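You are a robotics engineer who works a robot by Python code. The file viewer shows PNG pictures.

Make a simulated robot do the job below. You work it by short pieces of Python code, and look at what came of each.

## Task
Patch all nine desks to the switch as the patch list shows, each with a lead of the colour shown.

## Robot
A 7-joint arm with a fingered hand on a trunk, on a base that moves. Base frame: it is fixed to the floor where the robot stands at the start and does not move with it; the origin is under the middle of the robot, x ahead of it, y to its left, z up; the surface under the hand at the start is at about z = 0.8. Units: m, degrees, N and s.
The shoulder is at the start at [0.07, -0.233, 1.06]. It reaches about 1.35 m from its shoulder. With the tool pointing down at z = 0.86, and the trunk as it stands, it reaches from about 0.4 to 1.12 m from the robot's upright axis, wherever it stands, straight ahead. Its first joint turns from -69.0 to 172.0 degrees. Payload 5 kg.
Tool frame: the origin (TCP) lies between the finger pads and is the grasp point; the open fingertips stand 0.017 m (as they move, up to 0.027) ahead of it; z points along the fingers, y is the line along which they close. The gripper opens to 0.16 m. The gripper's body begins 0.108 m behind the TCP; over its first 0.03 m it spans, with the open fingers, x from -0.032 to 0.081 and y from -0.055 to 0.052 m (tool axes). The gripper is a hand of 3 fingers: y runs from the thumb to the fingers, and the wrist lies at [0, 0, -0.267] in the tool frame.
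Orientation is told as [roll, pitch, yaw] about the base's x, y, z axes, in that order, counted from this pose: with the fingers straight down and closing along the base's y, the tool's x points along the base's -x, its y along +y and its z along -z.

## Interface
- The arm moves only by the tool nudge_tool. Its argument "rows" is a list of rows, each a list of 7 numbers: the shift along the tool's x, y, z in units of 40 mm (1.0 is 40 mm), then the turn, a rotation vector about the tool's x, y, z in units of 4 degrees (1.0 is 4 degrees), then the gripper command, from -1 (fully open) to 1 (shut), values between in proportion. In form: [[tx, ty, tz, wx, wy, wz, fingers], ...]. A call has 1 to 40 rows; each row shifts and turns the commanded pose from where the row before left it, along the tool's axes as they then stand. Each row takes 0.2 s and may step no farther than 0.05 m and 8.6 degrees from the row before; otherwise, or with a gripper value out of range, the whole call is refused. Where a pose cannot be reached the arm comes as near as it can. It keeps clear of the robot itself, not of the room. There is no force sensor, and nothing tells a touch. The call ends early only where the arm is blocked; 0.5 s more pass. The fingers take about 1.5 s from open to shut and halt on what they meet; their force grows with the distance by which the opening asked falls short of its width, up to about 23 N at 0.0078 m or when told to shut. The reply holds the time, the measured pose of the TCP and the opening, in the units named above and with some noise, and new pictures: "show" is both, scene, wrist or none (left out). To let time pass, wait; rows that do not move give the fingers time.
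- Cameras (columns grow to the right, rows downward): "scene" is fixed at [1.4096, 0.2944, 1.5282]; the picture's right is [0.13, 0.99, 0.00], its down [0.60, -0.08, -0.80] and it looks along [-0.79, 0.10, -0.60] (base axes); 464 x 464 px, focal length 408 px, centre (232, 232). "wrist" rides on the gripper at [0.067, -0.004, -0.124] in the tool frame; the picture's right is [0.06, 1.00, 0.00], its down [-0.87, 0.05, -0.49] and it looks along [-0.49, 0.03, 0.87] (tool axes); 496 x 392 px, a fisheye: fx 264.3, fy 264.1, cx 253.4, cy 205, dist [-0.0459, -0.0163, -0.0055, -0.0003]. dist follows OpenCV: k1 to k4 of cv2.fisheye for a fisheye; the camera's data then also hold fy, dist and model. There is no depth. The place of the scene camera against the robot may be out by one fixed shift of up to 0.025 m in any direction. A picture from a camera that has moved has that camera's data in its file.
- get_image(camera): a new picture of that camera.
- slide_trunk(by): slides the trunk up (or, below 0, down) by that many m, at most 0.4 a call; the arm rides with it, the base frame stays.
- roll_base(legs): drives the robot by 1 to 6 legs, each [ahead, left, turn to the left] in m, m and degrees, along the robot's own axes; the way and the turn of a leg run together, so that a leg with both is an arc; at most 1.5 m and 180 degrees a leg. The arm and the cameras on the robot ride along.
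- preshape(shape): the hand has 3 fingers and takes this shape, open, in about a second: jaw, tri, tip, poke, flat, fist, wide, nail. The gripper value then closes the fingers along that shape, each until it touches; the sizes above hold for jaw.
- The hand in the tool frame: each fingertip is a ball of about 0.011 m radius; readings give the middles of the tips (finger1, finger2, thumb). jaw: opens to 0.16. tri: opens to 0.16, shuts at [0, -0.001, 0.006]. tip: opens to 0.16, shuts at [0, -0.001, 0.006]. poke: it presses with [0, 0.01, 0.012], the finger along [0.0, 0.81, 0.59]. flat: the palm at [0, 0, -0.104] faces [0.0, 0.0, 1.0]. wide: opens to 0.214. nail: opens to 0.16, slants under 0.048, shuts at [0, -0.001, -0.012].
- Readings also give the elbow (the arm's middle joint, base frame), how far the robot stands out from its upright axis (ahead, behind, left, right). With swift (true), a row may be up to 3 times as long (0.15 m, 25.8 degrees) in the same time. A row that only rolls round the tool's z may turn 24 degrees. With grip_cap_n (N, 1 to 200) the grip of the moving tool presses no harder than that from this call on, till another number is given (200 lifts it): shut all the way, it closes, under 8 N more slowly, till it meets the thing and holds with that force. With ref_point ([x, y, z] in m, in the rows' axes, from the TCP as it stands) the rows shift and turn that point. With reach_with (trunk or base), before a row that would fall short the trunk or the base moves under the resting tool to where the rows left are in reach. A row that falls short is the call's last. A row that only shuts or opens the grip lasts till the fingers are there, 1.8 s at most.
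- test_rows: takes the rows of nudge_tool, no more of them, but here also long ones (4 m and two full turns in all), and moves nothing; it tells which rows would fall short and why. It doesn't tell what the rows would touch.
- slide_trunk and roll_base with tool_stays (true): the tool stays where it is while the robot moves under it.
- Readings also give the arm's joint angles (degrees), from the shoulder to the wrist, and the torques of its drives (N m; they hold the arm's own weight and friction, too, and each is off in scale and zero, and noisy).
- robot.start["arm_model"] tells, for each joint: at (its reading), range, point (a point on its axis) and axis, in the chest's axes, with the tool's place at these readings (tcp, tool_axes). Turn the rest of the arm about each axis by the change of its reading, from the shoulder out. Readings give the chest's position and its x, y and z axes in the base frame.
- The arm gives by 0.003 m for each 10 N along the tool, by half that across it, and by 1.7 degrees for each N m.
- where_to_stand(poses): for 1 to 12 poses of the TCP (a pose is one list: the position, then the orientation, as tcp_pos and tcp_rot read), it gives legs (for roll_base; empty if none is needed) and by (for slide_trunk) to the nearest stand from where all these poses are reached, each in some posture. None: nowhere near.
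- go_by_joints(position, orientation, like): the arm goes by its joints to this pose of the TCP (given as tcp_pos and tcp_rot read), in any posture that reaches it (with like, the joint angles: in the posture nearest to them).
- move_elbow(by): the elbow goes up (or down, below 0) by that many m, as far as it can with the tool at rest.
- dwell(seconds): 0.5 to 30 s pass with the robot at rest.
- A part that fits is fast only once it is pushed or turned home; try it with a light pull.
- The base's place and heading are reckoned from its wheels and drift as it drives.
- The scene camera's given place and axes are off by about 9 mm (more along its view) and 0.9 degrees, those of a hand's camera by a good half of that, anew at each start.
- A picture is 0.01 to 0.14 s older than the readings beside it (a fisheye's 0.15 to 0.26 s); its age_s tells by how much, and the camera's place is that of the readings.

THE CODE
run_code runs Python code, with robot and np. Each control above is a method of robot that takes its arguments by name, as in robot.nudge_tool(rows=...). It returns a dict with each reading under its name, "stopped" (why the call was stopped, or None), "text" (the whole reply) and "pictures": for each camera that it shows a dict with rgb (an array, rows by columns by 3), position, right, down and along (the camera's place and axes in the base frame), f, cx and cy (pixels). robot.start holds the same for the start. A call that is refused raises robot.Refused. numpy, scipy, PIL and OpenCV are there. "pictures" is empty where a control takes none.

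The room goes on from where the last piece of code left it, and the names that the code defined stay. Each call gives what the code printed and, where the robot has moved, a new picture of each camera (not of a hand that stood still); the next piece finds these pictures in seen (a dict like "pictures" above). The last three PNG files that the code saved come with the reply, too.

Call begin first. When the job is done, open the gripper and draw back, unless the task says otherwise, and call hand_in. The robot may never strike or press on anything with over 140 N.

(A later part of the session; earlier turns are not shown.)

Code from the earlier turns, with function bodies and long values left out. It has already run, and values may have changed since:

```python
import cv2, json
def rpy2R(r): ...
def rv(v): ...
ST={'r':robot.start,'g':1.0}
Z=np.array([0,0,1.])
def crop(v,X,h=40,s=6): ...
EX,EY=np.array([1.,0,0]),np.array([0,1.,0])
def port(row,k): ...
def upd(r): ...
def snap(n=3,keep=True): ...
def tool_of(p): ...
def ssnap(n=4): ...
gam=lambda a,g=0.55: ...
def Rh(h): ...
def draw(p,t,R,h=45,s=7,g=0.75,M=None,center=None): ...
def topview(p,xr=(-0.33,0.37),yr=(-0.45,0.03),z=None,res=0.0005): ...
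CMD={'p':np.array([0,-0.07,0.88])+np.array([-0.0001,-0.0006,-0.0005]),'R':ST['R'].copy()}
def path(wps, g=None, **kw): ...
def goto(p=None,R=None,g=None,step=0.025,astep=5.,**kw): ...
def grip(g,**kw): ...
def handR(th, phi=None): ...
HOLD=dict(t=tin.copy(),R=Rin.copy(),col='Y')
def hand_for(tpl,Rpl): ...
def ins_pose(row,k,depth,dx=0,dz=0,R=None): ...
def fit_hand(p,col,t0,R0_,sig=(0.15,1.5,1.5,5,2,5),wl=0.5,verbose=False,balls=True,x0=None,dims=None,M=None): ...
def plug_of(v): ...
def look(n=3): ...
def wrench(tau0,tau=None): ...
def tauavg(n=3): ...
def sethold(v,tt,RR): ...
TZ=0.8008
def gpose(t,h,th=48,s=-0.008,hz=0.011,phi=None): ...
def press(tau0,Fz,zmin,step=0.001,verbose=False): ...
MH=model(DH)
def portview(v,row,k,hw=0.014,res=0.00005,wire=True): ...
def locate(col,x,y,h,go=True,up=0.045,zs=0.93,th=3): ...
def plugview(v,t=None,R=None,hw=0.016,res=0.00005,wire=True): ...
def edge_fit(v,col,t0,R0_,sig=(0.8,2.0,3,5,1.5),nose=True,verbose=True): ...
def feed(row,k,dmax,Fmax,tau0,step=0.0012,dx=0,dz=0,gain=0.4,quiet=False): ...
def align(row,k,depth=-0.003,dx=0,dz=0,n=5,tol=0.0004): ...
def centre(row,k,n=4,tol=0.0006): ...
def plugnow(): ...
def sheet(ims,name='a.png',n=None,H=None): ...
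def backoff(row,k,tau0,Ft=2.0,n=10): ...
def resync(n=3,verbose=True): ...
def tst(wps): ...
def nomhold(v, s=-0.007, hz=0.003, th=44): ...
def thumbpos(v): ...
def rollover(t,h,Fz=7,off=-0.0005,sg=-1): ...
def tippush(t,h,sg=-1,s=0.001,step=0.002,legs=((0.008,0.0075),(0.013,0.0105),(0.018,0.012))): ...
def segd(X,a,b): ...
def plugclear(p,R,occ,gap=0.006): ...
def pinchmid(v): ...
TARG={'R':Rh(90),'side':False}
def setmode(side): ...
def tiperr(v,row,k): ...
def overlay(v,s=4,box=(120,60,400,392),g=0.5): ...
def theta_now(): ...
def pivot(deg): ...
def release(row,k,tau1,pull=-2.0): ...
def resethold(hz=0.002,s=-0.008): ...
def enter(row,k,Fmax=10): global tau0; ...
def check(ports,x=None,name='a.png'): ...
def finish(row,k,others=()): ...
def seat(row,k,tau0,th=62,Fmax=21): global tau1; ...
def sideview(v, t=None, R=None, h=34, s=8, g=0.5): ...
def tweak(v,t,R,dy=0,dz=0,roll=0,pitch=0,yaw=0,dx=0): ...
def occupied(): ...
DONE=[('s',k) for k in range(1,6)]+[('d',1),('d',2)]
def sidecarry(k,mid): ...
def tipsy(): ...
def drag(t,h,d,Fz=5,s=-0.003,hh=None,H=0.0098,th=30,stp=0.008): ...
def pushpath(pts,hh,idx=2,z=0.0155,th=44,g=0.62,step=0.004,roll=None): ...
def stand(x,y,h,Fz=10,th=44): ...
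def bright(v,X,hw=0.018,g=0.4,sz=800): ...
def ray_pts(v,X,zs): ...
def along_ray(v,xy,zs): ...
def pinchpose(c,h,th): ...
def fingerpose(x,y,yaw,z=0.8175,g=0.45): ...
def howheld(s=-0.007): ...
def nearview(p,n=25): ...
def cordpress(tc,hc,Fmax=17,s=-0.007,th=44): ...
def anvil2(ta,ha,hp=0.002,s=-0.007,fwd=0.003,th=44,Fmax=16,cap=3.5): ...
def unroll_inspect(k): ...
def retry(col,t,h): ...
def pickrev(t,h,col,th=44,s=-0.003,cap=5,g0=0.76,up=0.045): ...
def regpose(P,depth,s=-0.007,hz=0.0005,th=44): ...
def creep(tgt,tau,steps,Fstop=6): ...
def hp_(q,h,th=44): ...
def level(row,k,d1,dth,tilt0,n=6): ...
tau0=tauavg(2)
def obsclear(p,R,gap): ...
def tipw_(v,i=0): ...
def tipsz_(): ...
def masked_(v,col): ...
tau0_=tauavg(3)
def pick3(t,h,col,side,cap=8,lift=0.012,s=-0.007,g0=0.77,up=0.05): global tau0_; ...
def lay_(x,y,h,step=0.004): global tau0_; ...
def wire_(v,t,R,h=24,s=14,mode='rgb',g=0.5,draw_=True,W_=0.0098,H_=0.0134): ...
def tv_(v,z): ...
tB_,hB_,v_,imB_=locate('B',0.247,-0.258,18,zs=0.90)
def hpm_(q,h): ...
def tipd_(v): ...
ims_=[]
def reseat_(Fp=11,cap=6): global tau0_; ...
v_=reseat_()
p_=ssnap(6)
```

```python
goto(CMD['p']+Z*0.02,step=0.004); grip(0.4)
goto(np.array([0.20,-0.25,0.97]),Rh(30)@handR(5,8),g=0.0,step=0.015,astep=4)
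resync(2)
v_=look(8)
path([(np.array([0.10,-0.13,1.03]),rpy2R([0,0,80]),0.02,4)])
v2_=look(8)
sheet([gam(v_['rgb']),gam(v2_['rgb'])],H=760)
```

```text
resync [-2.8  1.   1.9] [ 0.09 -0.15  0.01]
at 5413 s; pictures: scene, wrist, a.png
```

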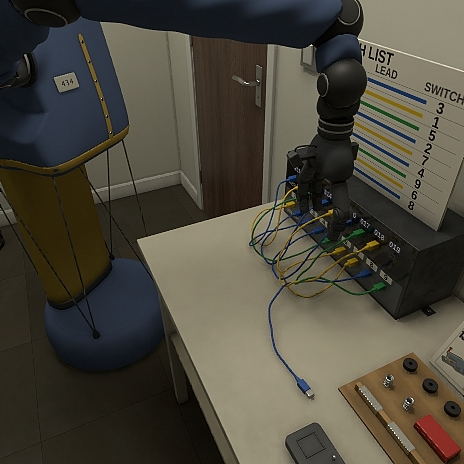

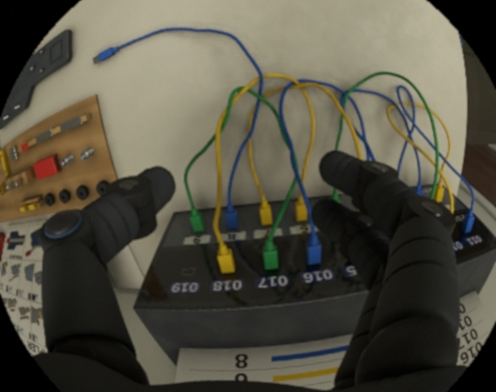

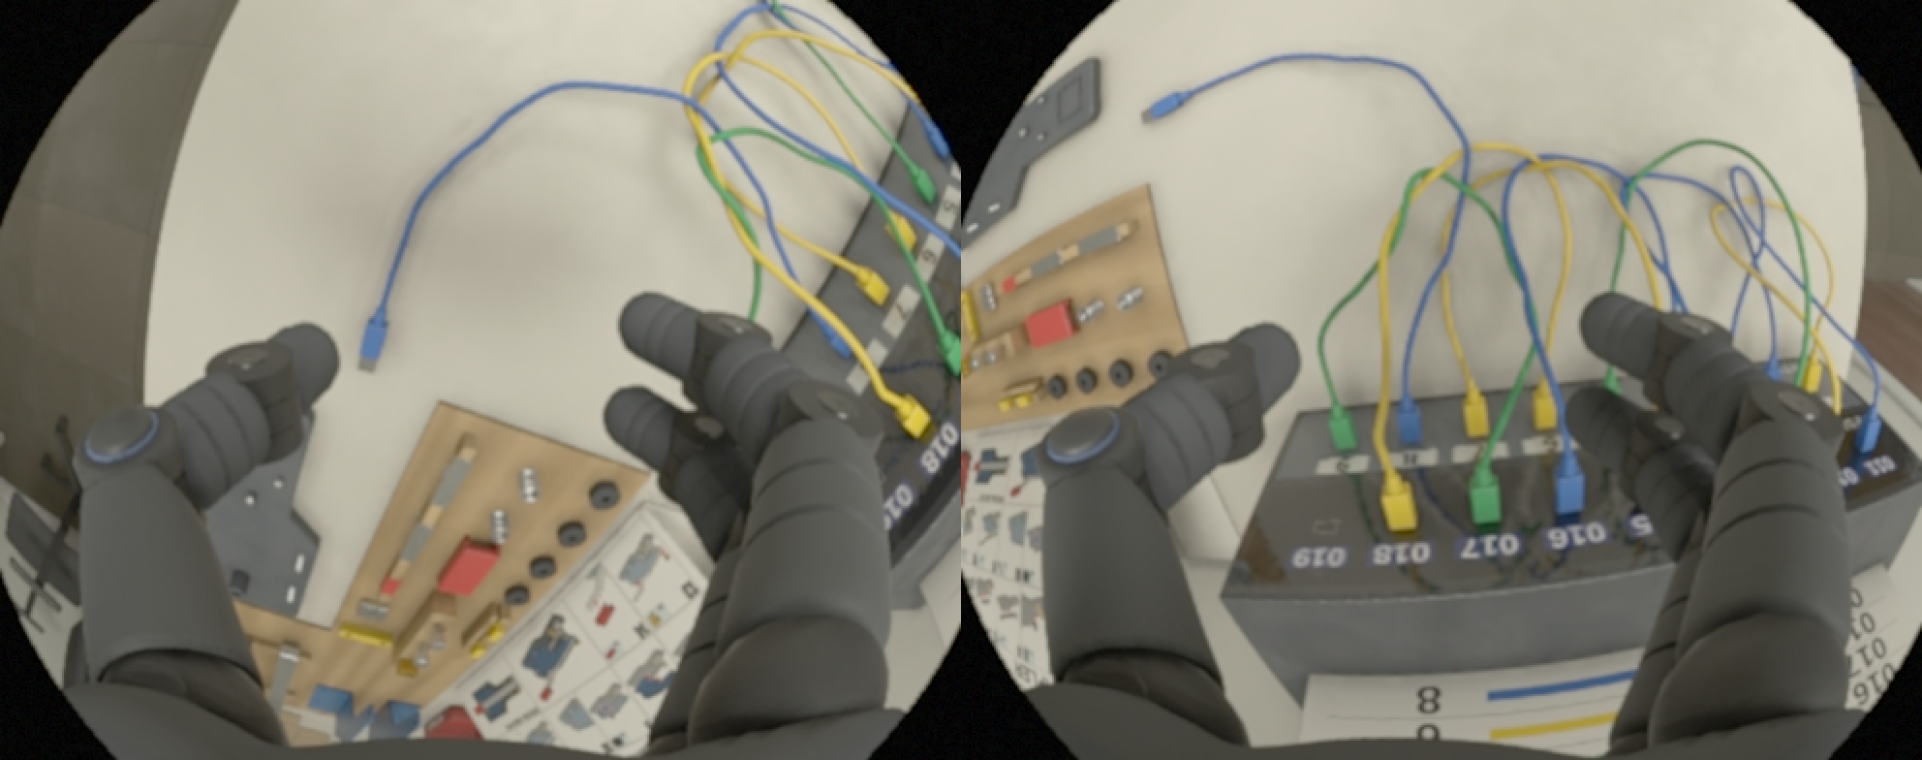

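```python
path([(np.array([0.2,-0.24,0.98]),Rh(40)@handR(10,8),0.02,4),(np.array([0.315,-0.225,0.89]),Rh(30)@handR(8,8),0.015,4)],g=0.3)
vA_=look(10)
goto(*hp_([0.319,-0.212,TZ+0.05],32),g=0.6,step=0.012,astep=3); resync(2)
vB_=look(10)
def tv_(v,z): 
    im=np.ascontiguousarray(gam(topview(v,xr=(0.30,0.37),yr=(-0.235,-0.165),z=TZ+z,res=0.0001)).astype(np.uint8))
    for i in range(0,701,100): cv2.line(im,(i,0),(i,15),(255,0,0),1); cv2.line(im,(0,i),(15,i),(255,0,0),1)
    return im
sheet([tv_(vA_,0.003),tv_(vB_,0.003),gam(vB_['rgb'])],H=700)
print(vA_['position'],vB_['position'])
```

```text
resync [0.  0.7 0.2] [-0.17  0.04 -0.04]
[ 0.2465 -0.2595  1.0042] [ 0.2009 -0.2617  0.9092]
at 5423 s; pictures: scene, wrist, a.png
```

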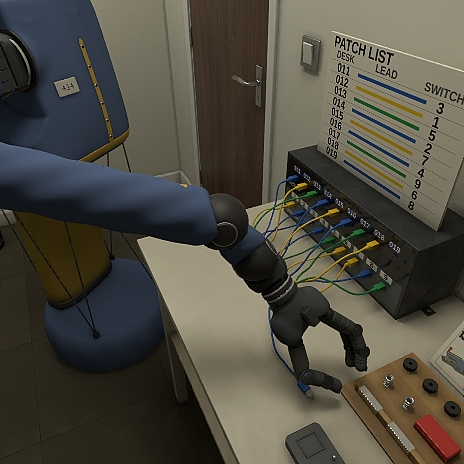

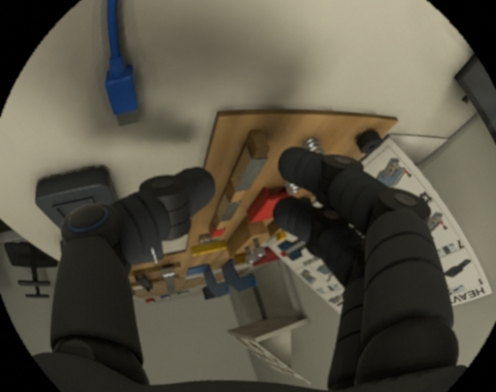

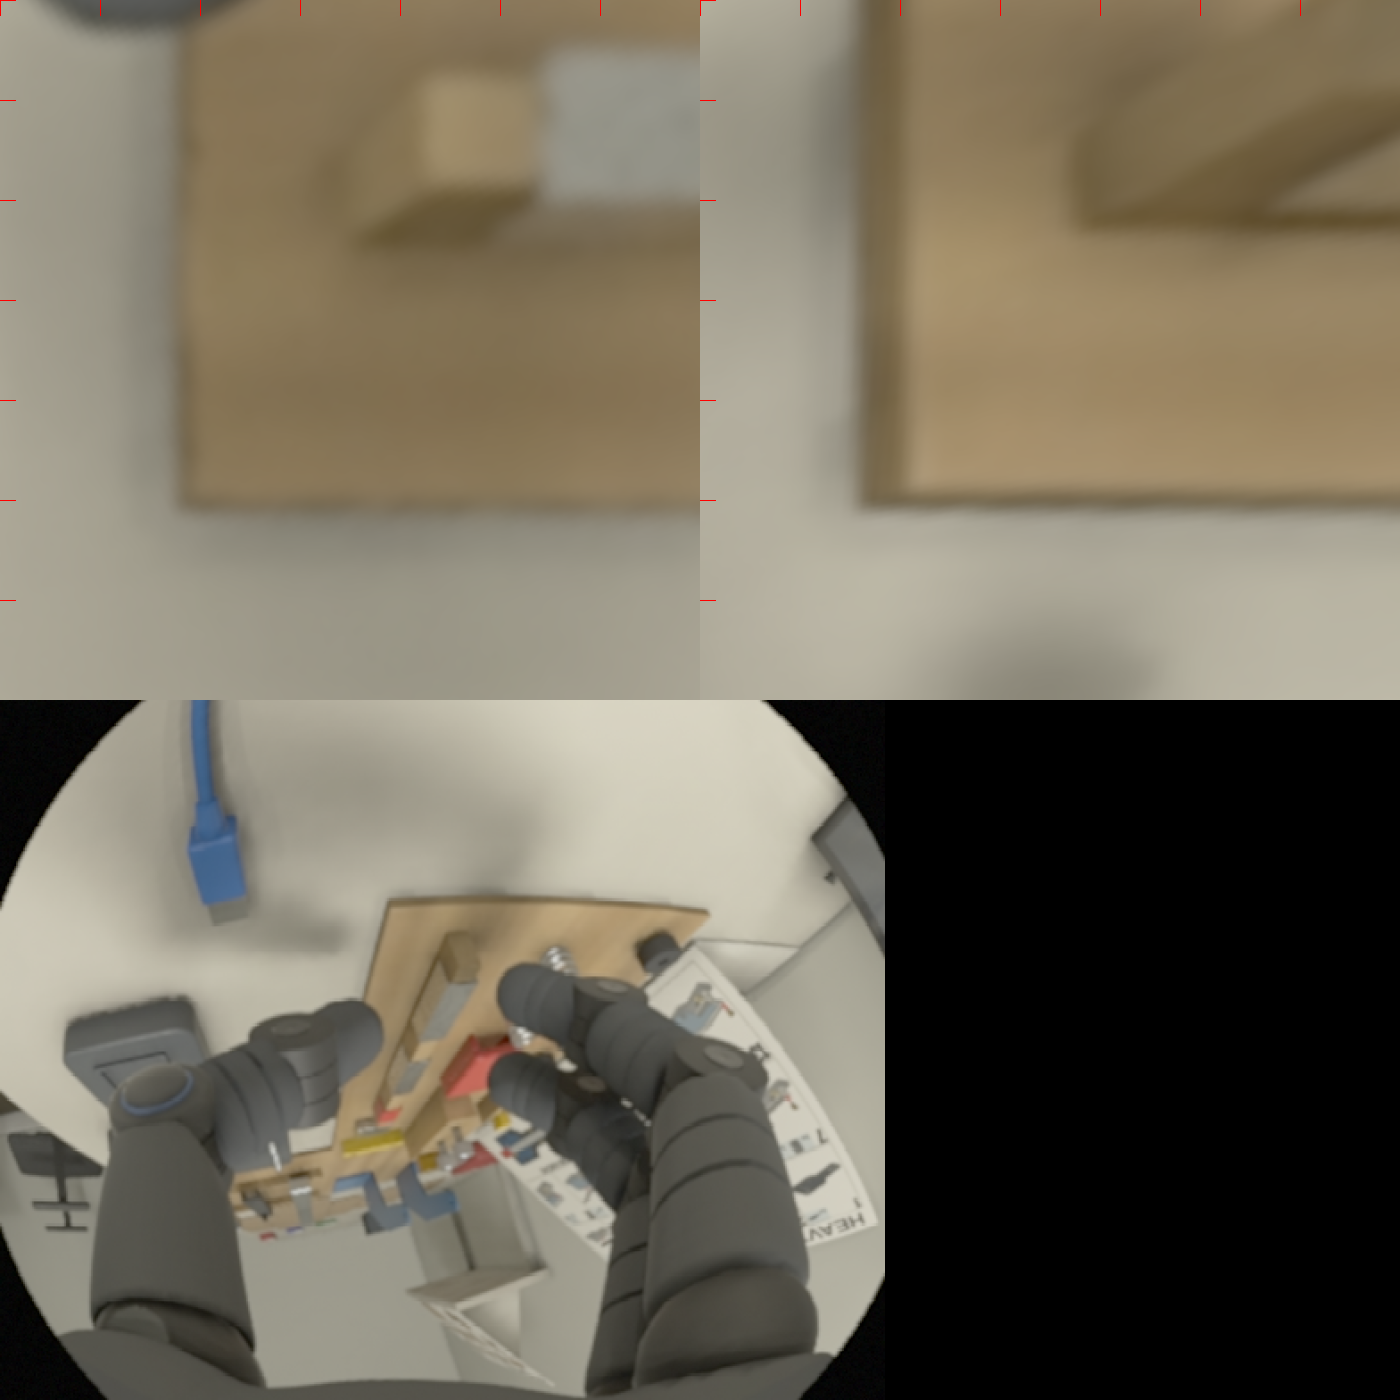

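```python
CB_=np.array([0.3193,-0.2147,TZ+0.0037])
def pickdown_(t,h,col,cap=6,s=-0.007,g0=0.77,up=0.05,side=False):
    global tau0_
    setmode(False)
    pg,Rg=gpose(t,h,44,s)
    goto(pg+Z*up,Rg,g=g0,step=0.012,astep=4); resync(3)
    goto(pg+0.012*Z,Rg,step=0.008); tau0_=tauavg(3); v=snap(); off=ST['p']-CMD['p']
    t1,R1,d,rms=fit_hand(v,col,t,Rh(h),sig=(0.15,2,1,1,1,2),verbose=True); ims=[draw(v,t1,R1,36,6,M=MH)]
    lat=np.clip(d[1],-2.5,2.5)/1000; pg,Rg=gpose(t+Rh(h)[:,1]*lat,h,44,s)
    goto(pg+0.007*Z,Rg,step=0.003); upd(robot.dwell(seconds=0.5)); press(tau0_,4,pg[2]-0.003); tipsz_()
    grip(0.84); upd(robot.dwell(seconds=0.5)); press(tau0_,9,pg[2]-0.005); tipsz_()
    grip(1,grip_cap_n=4); upd(robot.dwell(seconds=0.5)); press(tau0_,12,pg[2]-0.005); tipsz_()
    HOLD['col']=col
    grip(1,grip_cap_n=cap); v=tipsz_(); ims.append(sideview(v,*nomhold(v,s=s,hz=0.008)))
    return v,ims,off
goto(CMD['p']+Z*0.02,step=0.01)
tB_,hB_,v_,imB_=locate('B',0.287,-0.272,12,go=False)
v_,ims_,off_=pickdown_(tB_,hB_,'B',s=-0.0065)
print(off_); sheet([imB_]+ims_,H=450)
```

```text
plug B [ 0.2883 -0.2714  0.8057] h 5.9 rms 0.036 rp [0. 0.]
resync [ 1.5 -0.8 -0.7] [ 0.04 -0.02  0.14]
hand fit [-0.04 -0.03  0.51  0.33 -0.54  0.65  2.9  -1.59] rms 0.35 tip shift [-0.04  0.25  0.74]
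tips z [17.  35.7 14.2] dist 42.6 F [-0.8  0.3 -5.5] nf 0
tips z [14.6 33.7 13.3] dist 38.0 F [  1.3   1.9 -10. ] nf 0
tips z [12.4 29.9 14.9] dist 32.0 F [  2.2   2.4 -12.2] nf 0
tips z [11.9 30.2 14.4] dist 32.0 F [  1.1   2.4 -11.7] nf 0
[-0.0017  0.0002  0.0012]
at 5454 s; pictures: scene, wrist, a.png
```

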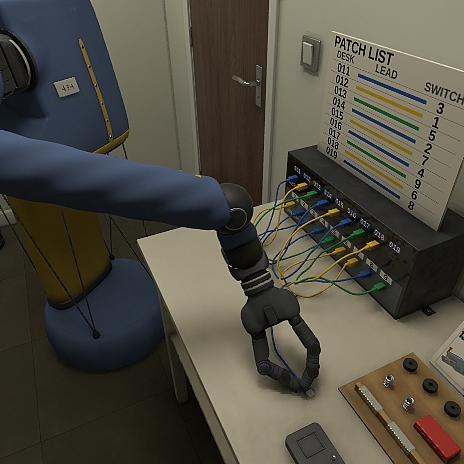

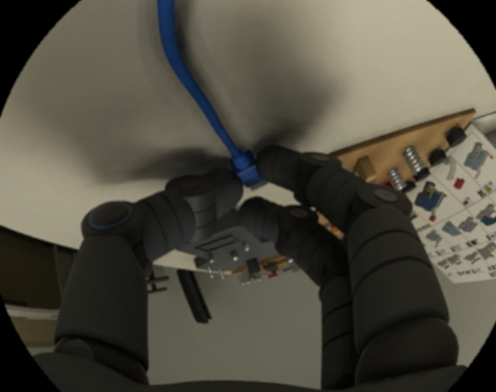

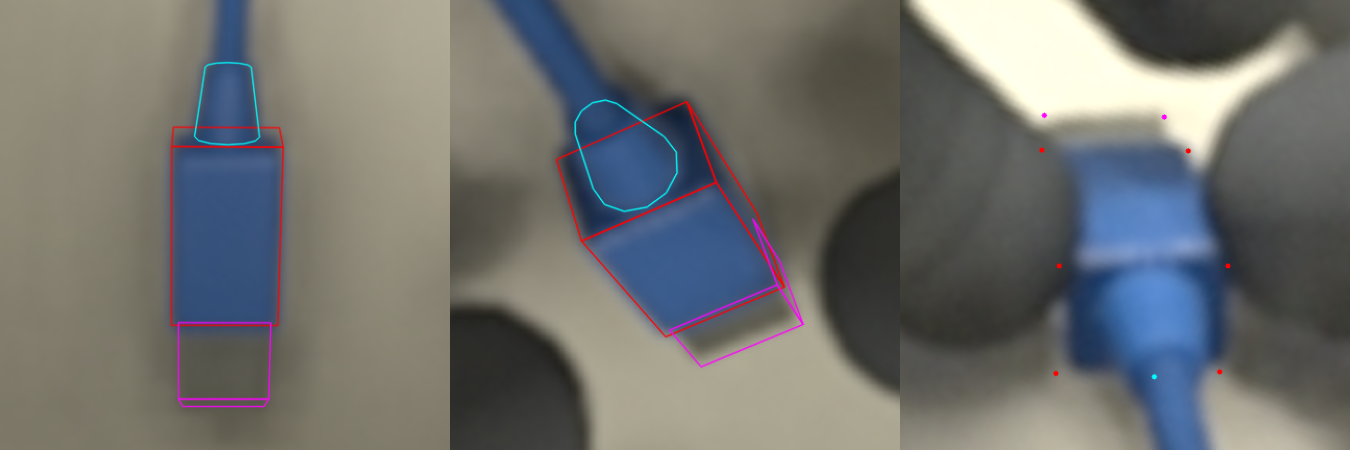

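```python
hh_=32; cM_=CB_+np.array([0.0005,0.0015,0.0135])
p1_,R1_=hpm_(cM_,hh_); p1_=p1_-0.5*off_
pm_=pinchmid(v_); pa_,Ra_=hpm_([pm_[0],pm_[1],TZ+0.023],hB_); pa_=pa_-off_
path([(np.r_[CMD['p'][:2],CMD['p'][2]+0.005],CMD['R'],0.0025,3),(pa_,CMD['R'],0.004,3),(p1_+Z*0.007,R1_,0.006,2.5),(p1_,R1_,0.003,3)])
v_=look(4); print(np.round((pinchmid(v_)-cM_)*1000,1),tipd_(v_))
sheet([sideview(v_,*nomhold(v_,s=-0.0065,hz=0.008)),gam(crop(v_,CB_,50,5))],H=540)
```

```text
[ 0.4 -0.7  1.1] 30.68452378643019
at 5460 s; pictures: scene, wrist, a.png
```

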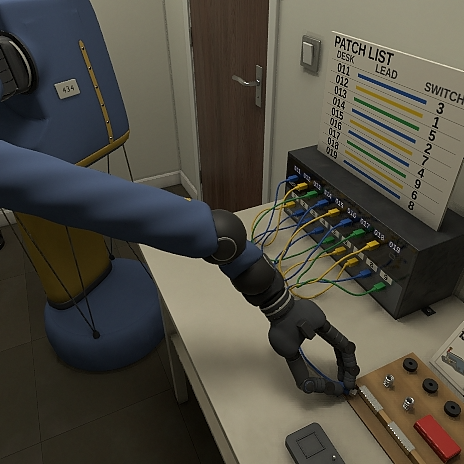

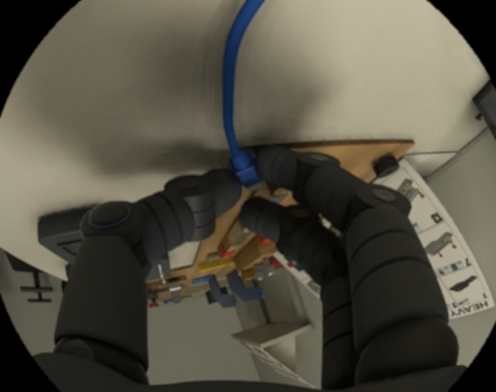

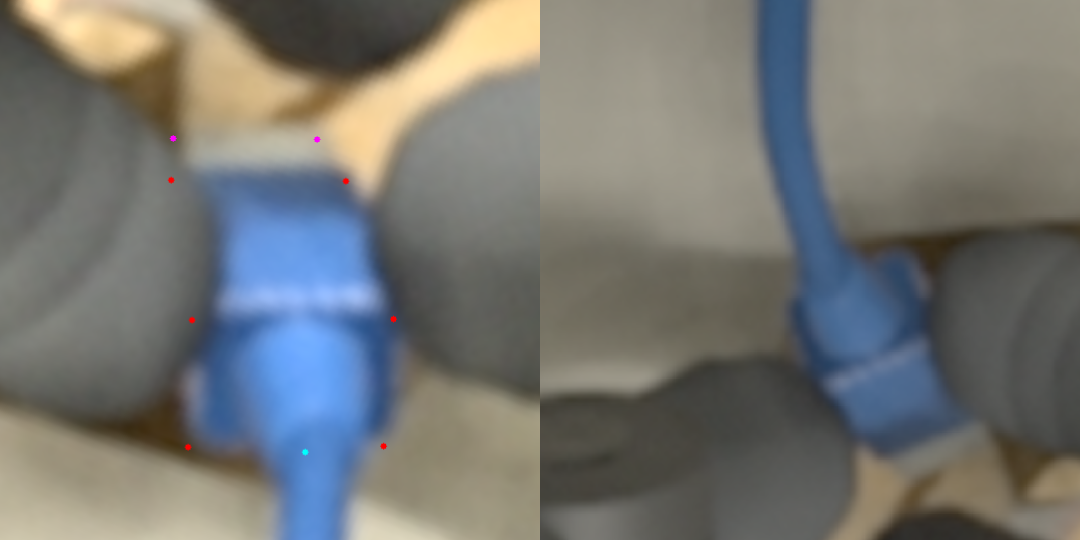

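```python
goto(CMD['p']+np.array([-0.0004,0.0005,-0.001]),step=0.001)
tau0_=tauavg(2); eased_=False; log_=[]
for i in range(14):
    v_=look(2); F_=wrench(tau0_); a_,B_=tool_of(v_); T_=a_+np.array(v_['tips'])@B_.T
    log_.append('(%.1f %.1f d%.1f|%.0f)'%((T_[0,2]-TZ)*1000,(T_[2,2]-TZ)*1000,tipd_(v_),F_[2]))
    if F_[2]<-11.5: break
    if F_[2]<-3 and not eased_: grip(1,grip_cap_n=3.5); eased_=True
    e_=pinchmid(v_)-cM_
    goto(CMD['p']-Z*0.001-e_*np.array([0.3,0.3,0]),step=0.001)
print(' '.join(log_))
v_=look(8); print(np.round((pinchmid(v_)-cM_)*1000,1))
sheet([sideview(v_,*nomhold(v_,s=-0.0065,hz=0.0045)),gam(crop(v_,CB_,50,5))],H=540)
```

```text
(16.6 19.2 d30.7|-0) (16.3 18.8 d30.7|-2) (16.7 19.3 d30.7|-4) (15.2 17.3 d31.8|0) (13.1 15.2 d31.8|-2) (11.7 13.8 d31.8|-2) (11.5 13.5 d31.8|-4) (11.4 13.3 d31.8|-6) (11.9 13.9 d31.8|-6) (12.3 14.2 d31.8|-8) (13.2 14.1 d32.6|-11) (13.1 14.9 d33.1|-12)
[ 0.4  0.1 -3.2]
at 5474 s; pictures: scene, wrist, a.png
```

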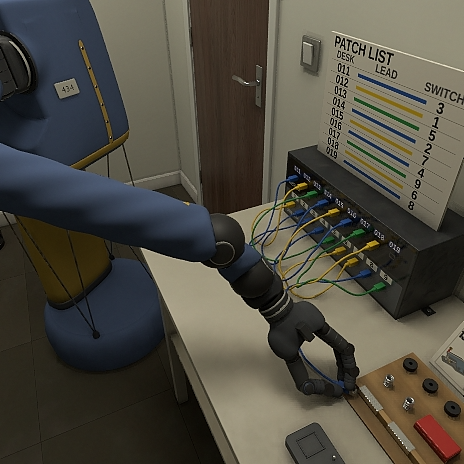

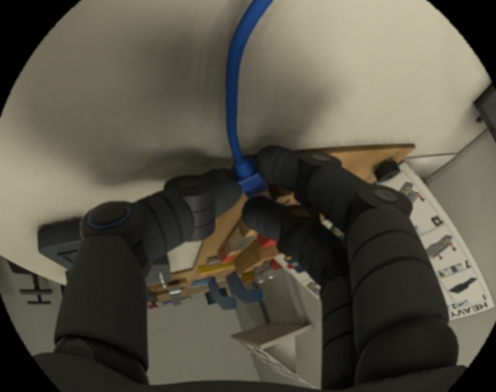

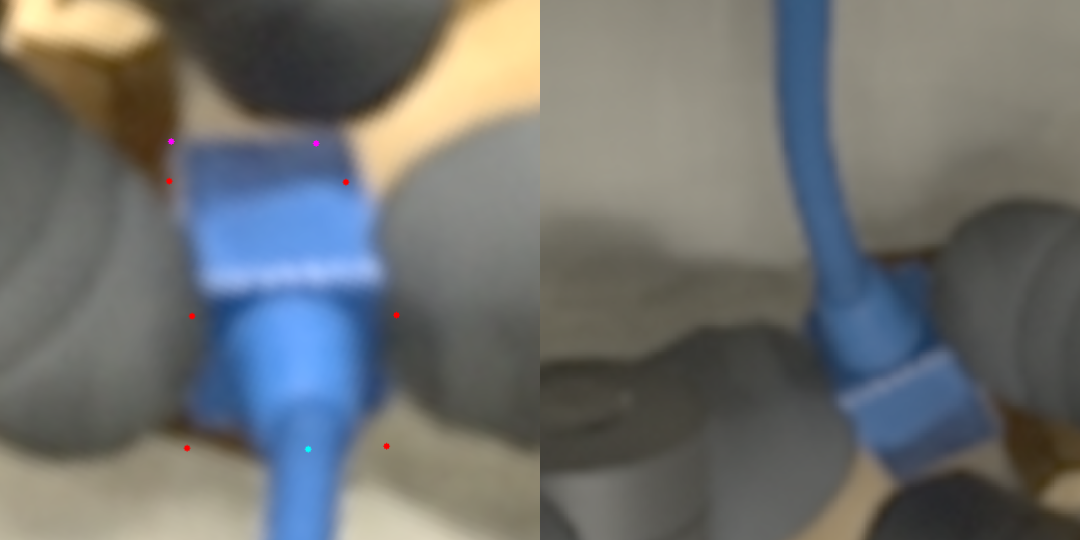

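```python
goto(CMD['p']+Z*0.002,step=0.001)
grip(1,grip_cap_n=10); v_=look(4); print(tipd_(v_),np.round(wrench(tau0_),1)); ims_=[sideview(v_,*nomhold(v_,s=-0.008,hz=0.003))]
grip(1,grip_cap_n=200); v_=look(4); print(tipd_(v_),np.round(wrench(tau0_),1)); ims_.append(sideview(v_,*nomhold(v_,s=-0.008,hz=0.003)))
goto(CMD['p']+Z*0.010,step=0.002); v_=look(8); print(tipd_(v_),np.round(wrench(tau0_),1)); ims_.append(sideview(v_,*nomhold(v_,s=-0.008,hz=0.003)))
robot.dwell(seconds=6); v_=look(8); print(tipd_(v_)); ims_.append(sideview(v_,*nomhold(v_,s=-0.008,hz=0.003)))
sheet(ims_,H=480)
```

```text
31.688641498177233 [ 4.6 -0.4 -8.2]
30.26846543847243 [ 3.4 -2.4 -5.9]
29.62347042464809 [ 0.3 -3.2  7.7]
31.21874436936886
at 5486 s; pictures: scene, wrist, a.png
```

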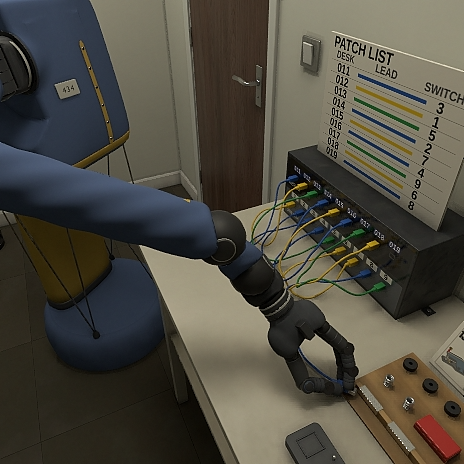

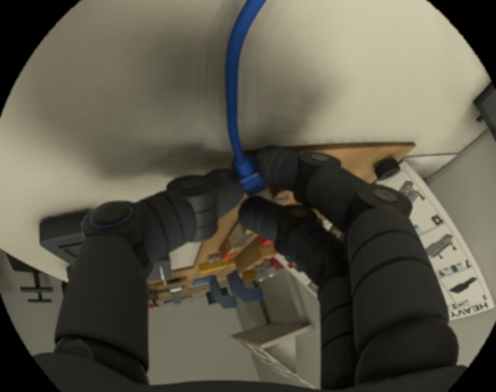

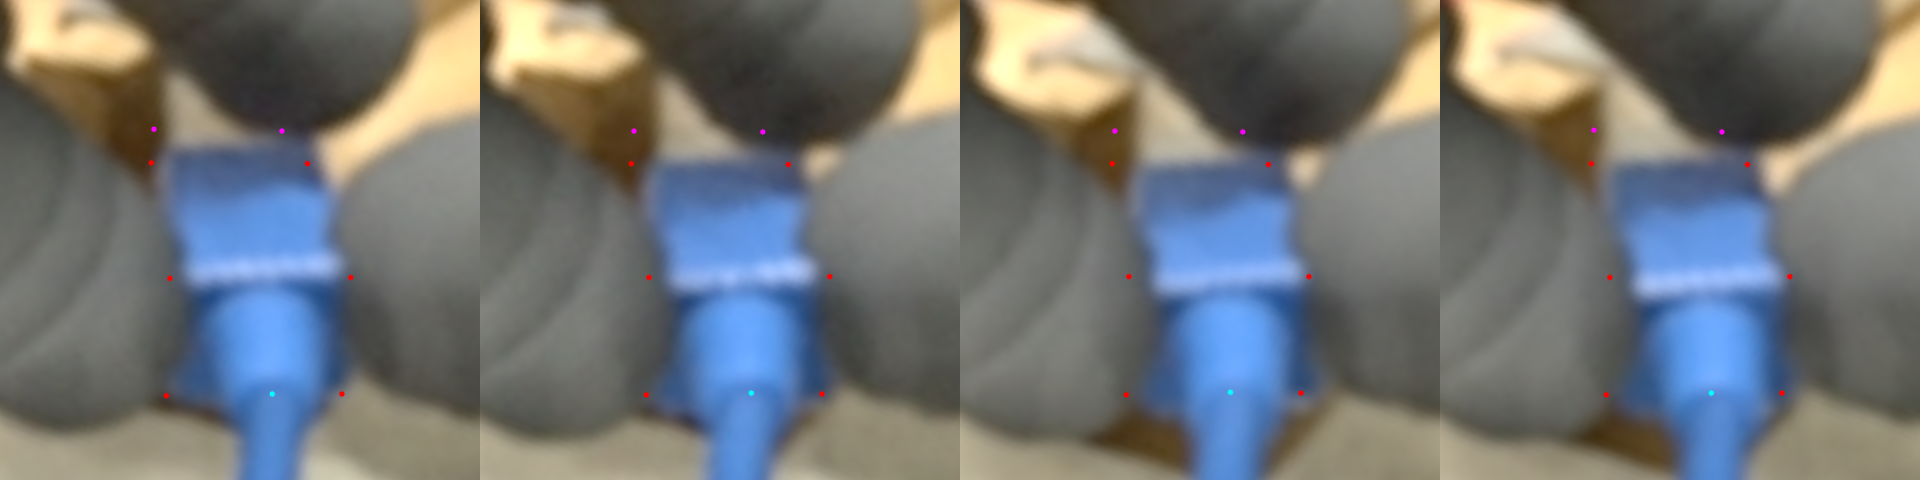

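```python
setmode(False); HOLD['col']='B'
goto(CMD['p']+np.array([-0.008,-0.008,0.03]),step=0.004); resync(2)
v_=resethold(hz=0.003,s=-0.008)
v_=look(16); t_,R_=plug_of(v_); o_=edge_fit(v_,'B',t_,R_,nose=False)
sheet([sideview(v_),sideview(v_,o_[0],o_[1])],H=544); print(theta_now())
tp_,Rp_=plugnow()
mid_=[(0.27,-0.21,0.90,50),(0.21,-0.16,0.95,85)]
wps_=[hand_for(np.array(m[:3]),Rh(m[3])) for m in mid_]+[hand_for(port('d',9)-EY*0.085+Z*0.006,Rh(90)),ins_pose('d',9,-0.02),ins_pose('d',9,0.0065)]
pe_,Re_=ins_pose('d',9,0.014); m_=(np.array(ST['r']['fingertips'][0])+np.array(ST['r']['fingertips'][2]))/2; R2_=rv(-TARG['R'][:,1]*np.radians(20))@Re_
wps_.append((pe_+Re_@m_-R2_@m_,R2_))
tst(wps_)
for w in wps_: print(np.round(w[0],3),plugclear(*w,DONE,gap=0.01)[:2])
```

```text
resync [-1.7  1.  -0.2] [ 0.07  0.13 -0.26]
tips in plug frame [[-8.3, 14.1, 1.5], [7.9, -6.4, 19.7], [-7.7, -17.2, 4.5]] gap 0.0022
edge fit [-0.41  0.31 -4.78 -1.77  0.84] tip shift [-0.01 -0.02  1.04] fr0.2 fr0.1 fr-0.3 re0.0 re0.1 re-0.0 re-0.1 re0.0 re-0.1
44.014999304955545
15 every row is in reach
fingertips at the last pose, as now bent (base frame): [[0.769, 0.669, 0.947], [0.784, 0.684, 0.969], [0.798, 0.678, 0.95]]
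[ 0.27  -0.22   0.911] [(np.float64(86.4), 'tnail', 'table', 0), (np.float64(89.7), 'tball', 'table', 0)]
[ 0.216 -0.168  0.961] [(np.float64(104.2), 'ball', 'dcord', 8), (np.float64(104.7), 'nail', 'dcord', 8)]
[ 0.19  -0.092  0.961] [(np.float64(33.8), 'ball', 'dcord', 8), (np.float64(34.7), 'nail', 'dcord', 8)]
[ 0.19  -0.052  0.955] [(np.float64(15.4), 'dip', 'dcord', 8), (np.float64(17.9), 'ball', 'dcord', 8)]
[ 0.19  -0.025  0.955] [(np.float64(8.8), 'dip', 'd', 8), (np.float64(12.3), 'dip', 'dcord', 8)]
[ 0.19  -0.021  0.955] [(np.float64(5.3), 'dip', 'd', 8), (np.float64(8.9), 'dip', 'dcord', 8)]
at 5490 s; pictures: scene, wrist, a.png
```

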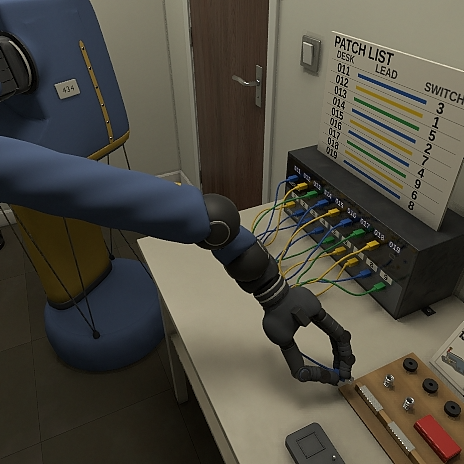

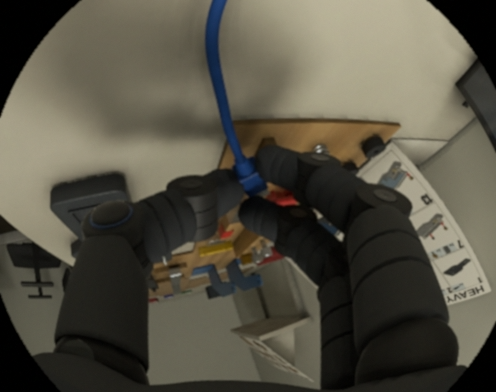

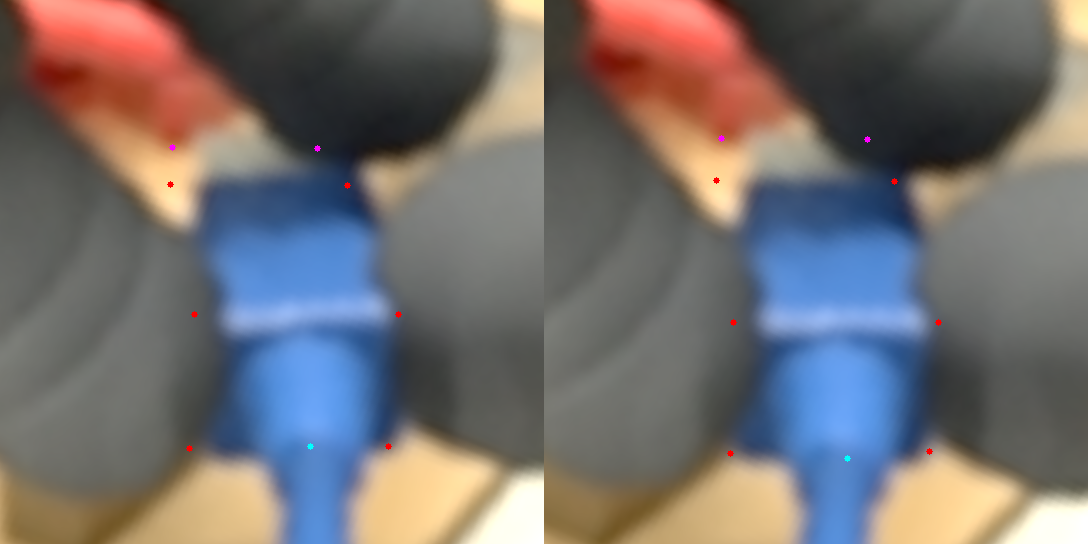

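```python
tweak(v_,o_[0],o_[1],dy=-0.9,yaw=-2.7)
wps_=[hand_for(np.array(m[:3]),Rh(m[3])) for m in mid_]+[hand_for(port('d',9)-EY*0.085+Z*0.004,Rh(90))]
path([(w[0],w[1],0.007,2.2) for w in wps_]); resync(2)
v_=look(6); print(tipd_(v_))
if tipd_(v_)<27: raise RuntimeError('lost?')
goto(*ins_pose('d',9,-0.012),step=0.005,astep=2)
v_=look(20); t_,R_=plug_of(v_); print(v_.get('nf'),np.round(tiperr(v_,'d',9)[0]*1000,1),tipd_(v_))
o_=edge_fit(v_,'B',t_,R_,nose=True)
sheet([sideview(v_),sideview(v_,o_[0],o_[1]),plugview(v_,o_[0],o_[1])],H=600)
```

```text
resync [ 0.4 -0.5 -1.5] [0.14 0.11 0.41]
30.870860046328477
4 [  0.4 -12.1   1.5] 30.870860046328477
edge fit [-0.19  0.08 -0.78 -0.7  -0.24] tip shift [-0.   -0.29  0.38] fr0.1 fr-0.0 fr0.0 fr-0.0 re0.1 re-0.0 re-0.0 re0.0 re-0.3 re0.2 no-0.0
at 5502 s; pictures: scene, wrist, a.png
```

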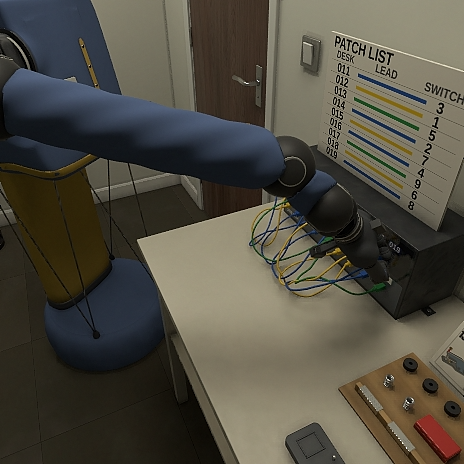

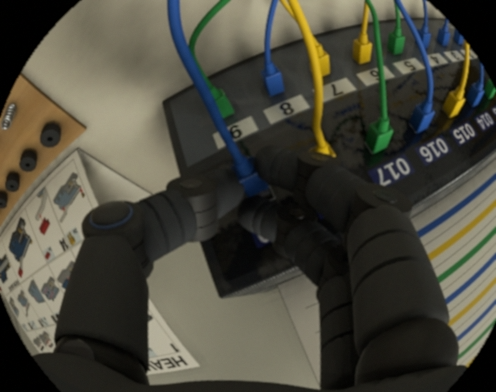

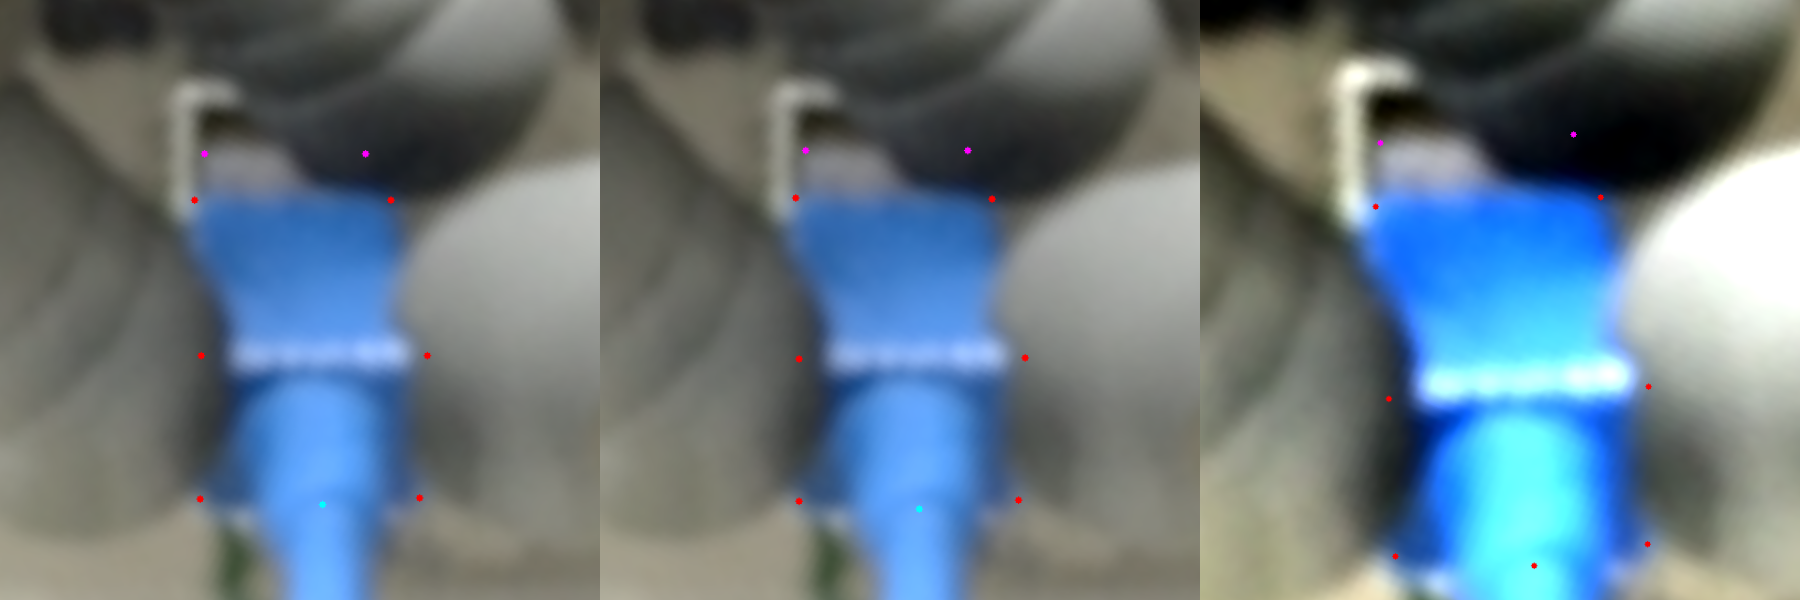

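```python
sethold(v_,o_[0],o_[1]@rv(np.radians([1.0,0,0]))); print(theta_now())
align('d',9)
v_=look(16); print(v_.get('nf'),[np.round(x,1) for x in (tiperr(v_,'d',9)[0]*1000,tiperr(v_,'d',9)[1])])
o_=edge_fit(v_,'B',*plug_of(v_),nose=True)
sheet([sideview(v_),portview(v_,'d',9),portview(v_,'d',9,wire=False)],H=600)
```

```text
41.535186576205575
aligned 4 [-0.09 -0.59  0.35] [ 0.5 -0.  -0.2]
4 [array([ 0.3, -3.6,  0.4]), array([ 0.5, -0. , -0.3])]
edge fit [ 0.45  0.28 -1.1  -0.48 -0.25] tip shift [-0.    0.34  0.48] fr-0.0 fr-0.0 fr0.1 fr0.0 re0.1 re0.1 re-0.1 re-0.2 re0.0 re0.1
at 5506 s; pictures: scene, wrist, a.png
```

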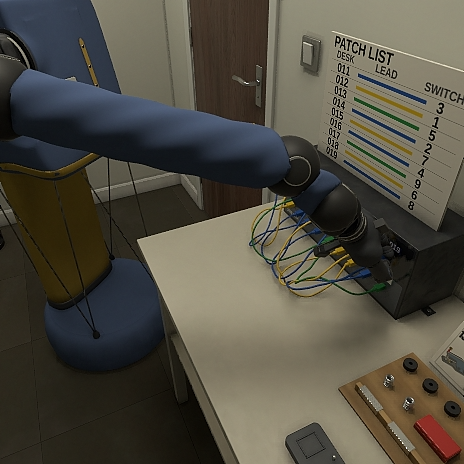

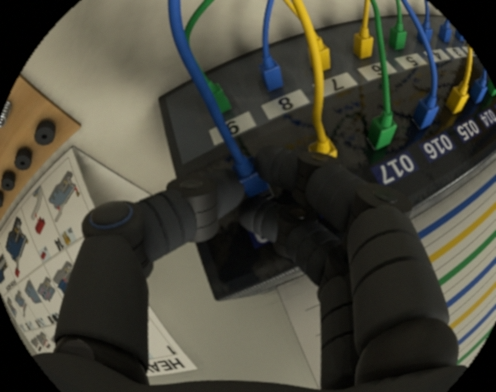

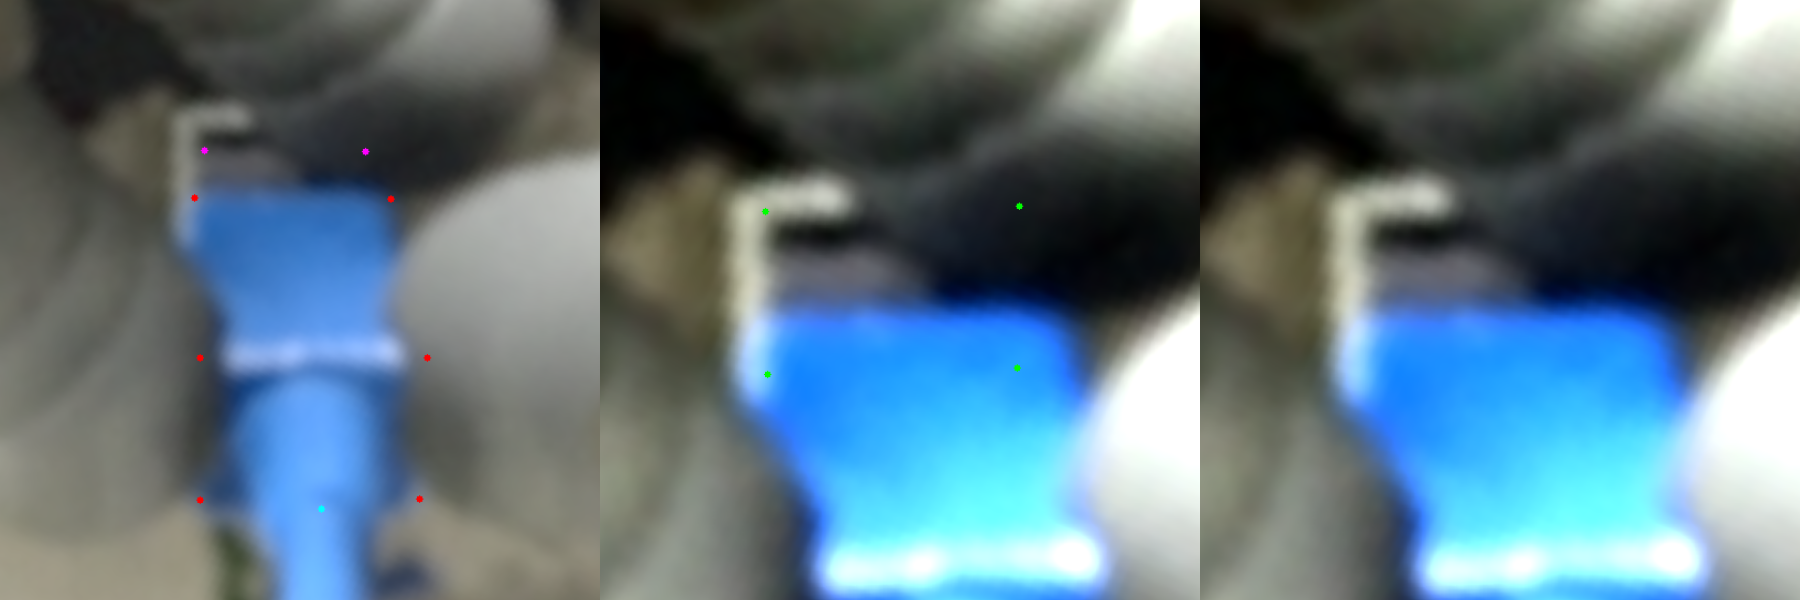

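```python
tweak(v_,*plug_of(v_),dy=0.25,dz=0.3,pitch=-0.3)
e_=enter('d',9,Fmax=9); tipsy(); v_=look(8); print(tipd_(v_)); sheet([sideview(v_)],'b.png',H=500)
```

```text
feed (0.1 -3.6 0.8|0 -0 -0) (-0.2 -2.8 0.9|-0 -0 0) (0.0 -1.6 -0.0|0 -0 0) (-0.3 -0.4 0.2|-0 -0 -0) (-0.9 0.8 -0.4|-1 1 0) (-0.6 2.3 0.6|-1 1 0) (0.4 4.0 1.3|0 2 -1) (0.4 4.6 1.2|1 3 -1) (0.5 4.5 1.2|1 5 -1) (0.3 4.8 1.1|2 7 -1) (-0.1 5.5 1.1|2 13 -1)
depth 5.2 theta 41.2
tip centres y [-28.9 -12.5 -27.5] nail y [-21.   -4.6 -19.5]
31.150922939778205
at 5523 s; pictures: scene, wrist, a.png, b.png
```

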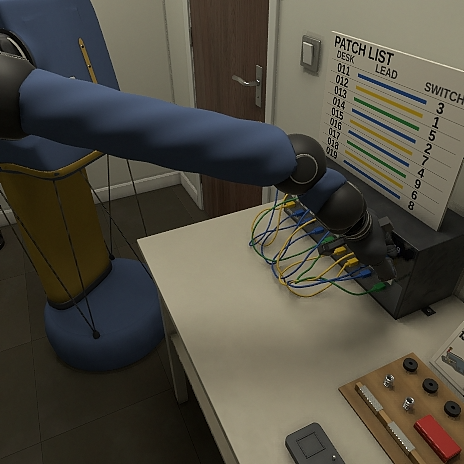

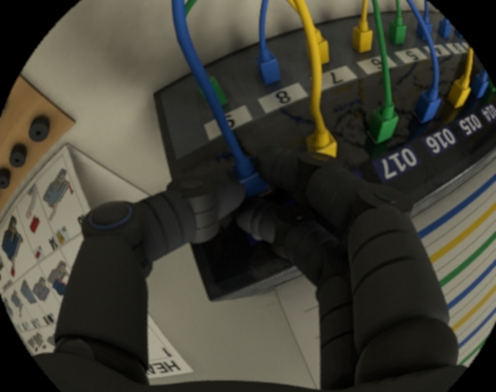

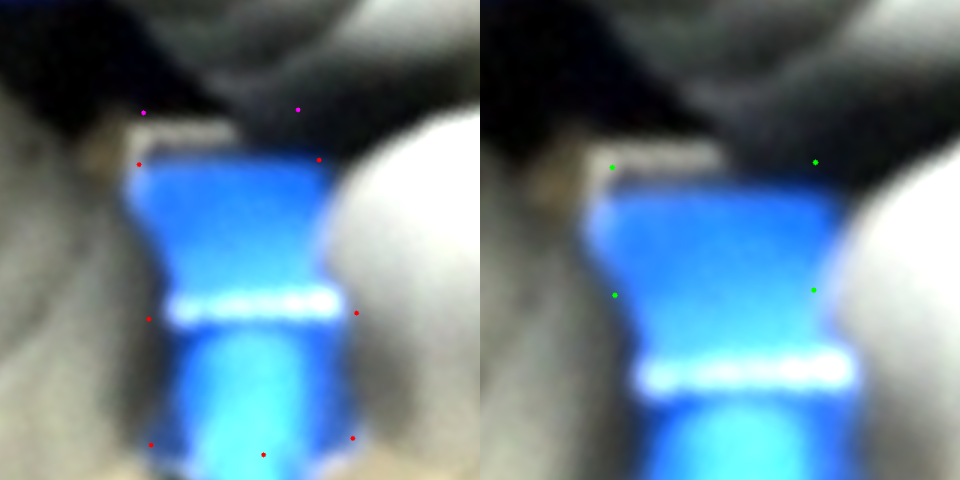

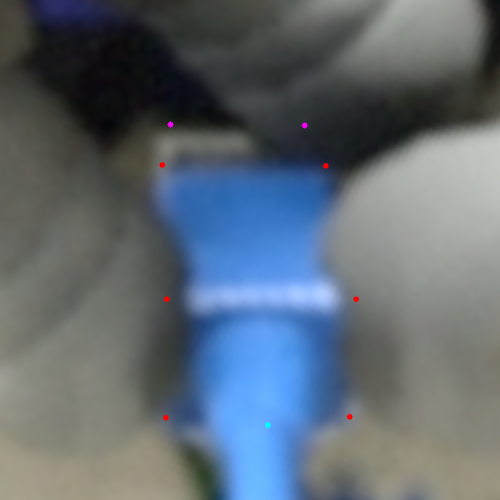

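```python
backoff('d',9,tau0,4)
pivot(8); centre('d',9)
tau0=tauavg(3)
feed('d',9,0.0068,8,tau0)
v_=look(8); ims_=[sideview(v_)]; print(theta_now())
e_=seat('d',9,tau0,th=63)
v_=look(8); tipsy(); print(tipd_(v_)); sheet(ims_+[sideview(v_)],'a.png',H=500)
```

```text
backoff F [-2.2  2.9  1.3]
centred 3 [-0.4  5.9  0.1]
feed (-0.3 6.1 1.0|0 0 -0) (-0.3 6.1 0.4|0 0 -0) (-0.4 7.0 0.3|-0 2 -1)
49.231265949042196
backoff F [-0.5  2.5 -1.3]
centred 3 [0.3 7.4 0.1]
feed (0.5 7.0 0.2|-1 -0 -0) (0.6 7.6 -0.1|-1 3 0) (0.8 7.9 -0.1|-0 5 -0) (0.9 8.7 0.0|-0 7 -0) (1.4 9.5 0.1|1 10 -1) (1.5 10.1 -0.6|1 12 -2) (0.9 12.3 -0.1|-1 9 -1) (0.9 12.8 0.2|-1 9 -1) (0.9 13.1 0.3|1 12 -1) (1.0 13.7 0.2|2 15 -1) (0.8 14.0 0.2|1 15 -1) (0.8 14.1 0.2|2 19 -1) (0.8 14.2 0.2|4 21 -1)
tip centres y [-19.7 -11.7 -16.1] nail y [-9.1 -1.1 -5.5]
29.69242327598069
at 5556 s; pictures: scene, wrist, b.png, a.png
```

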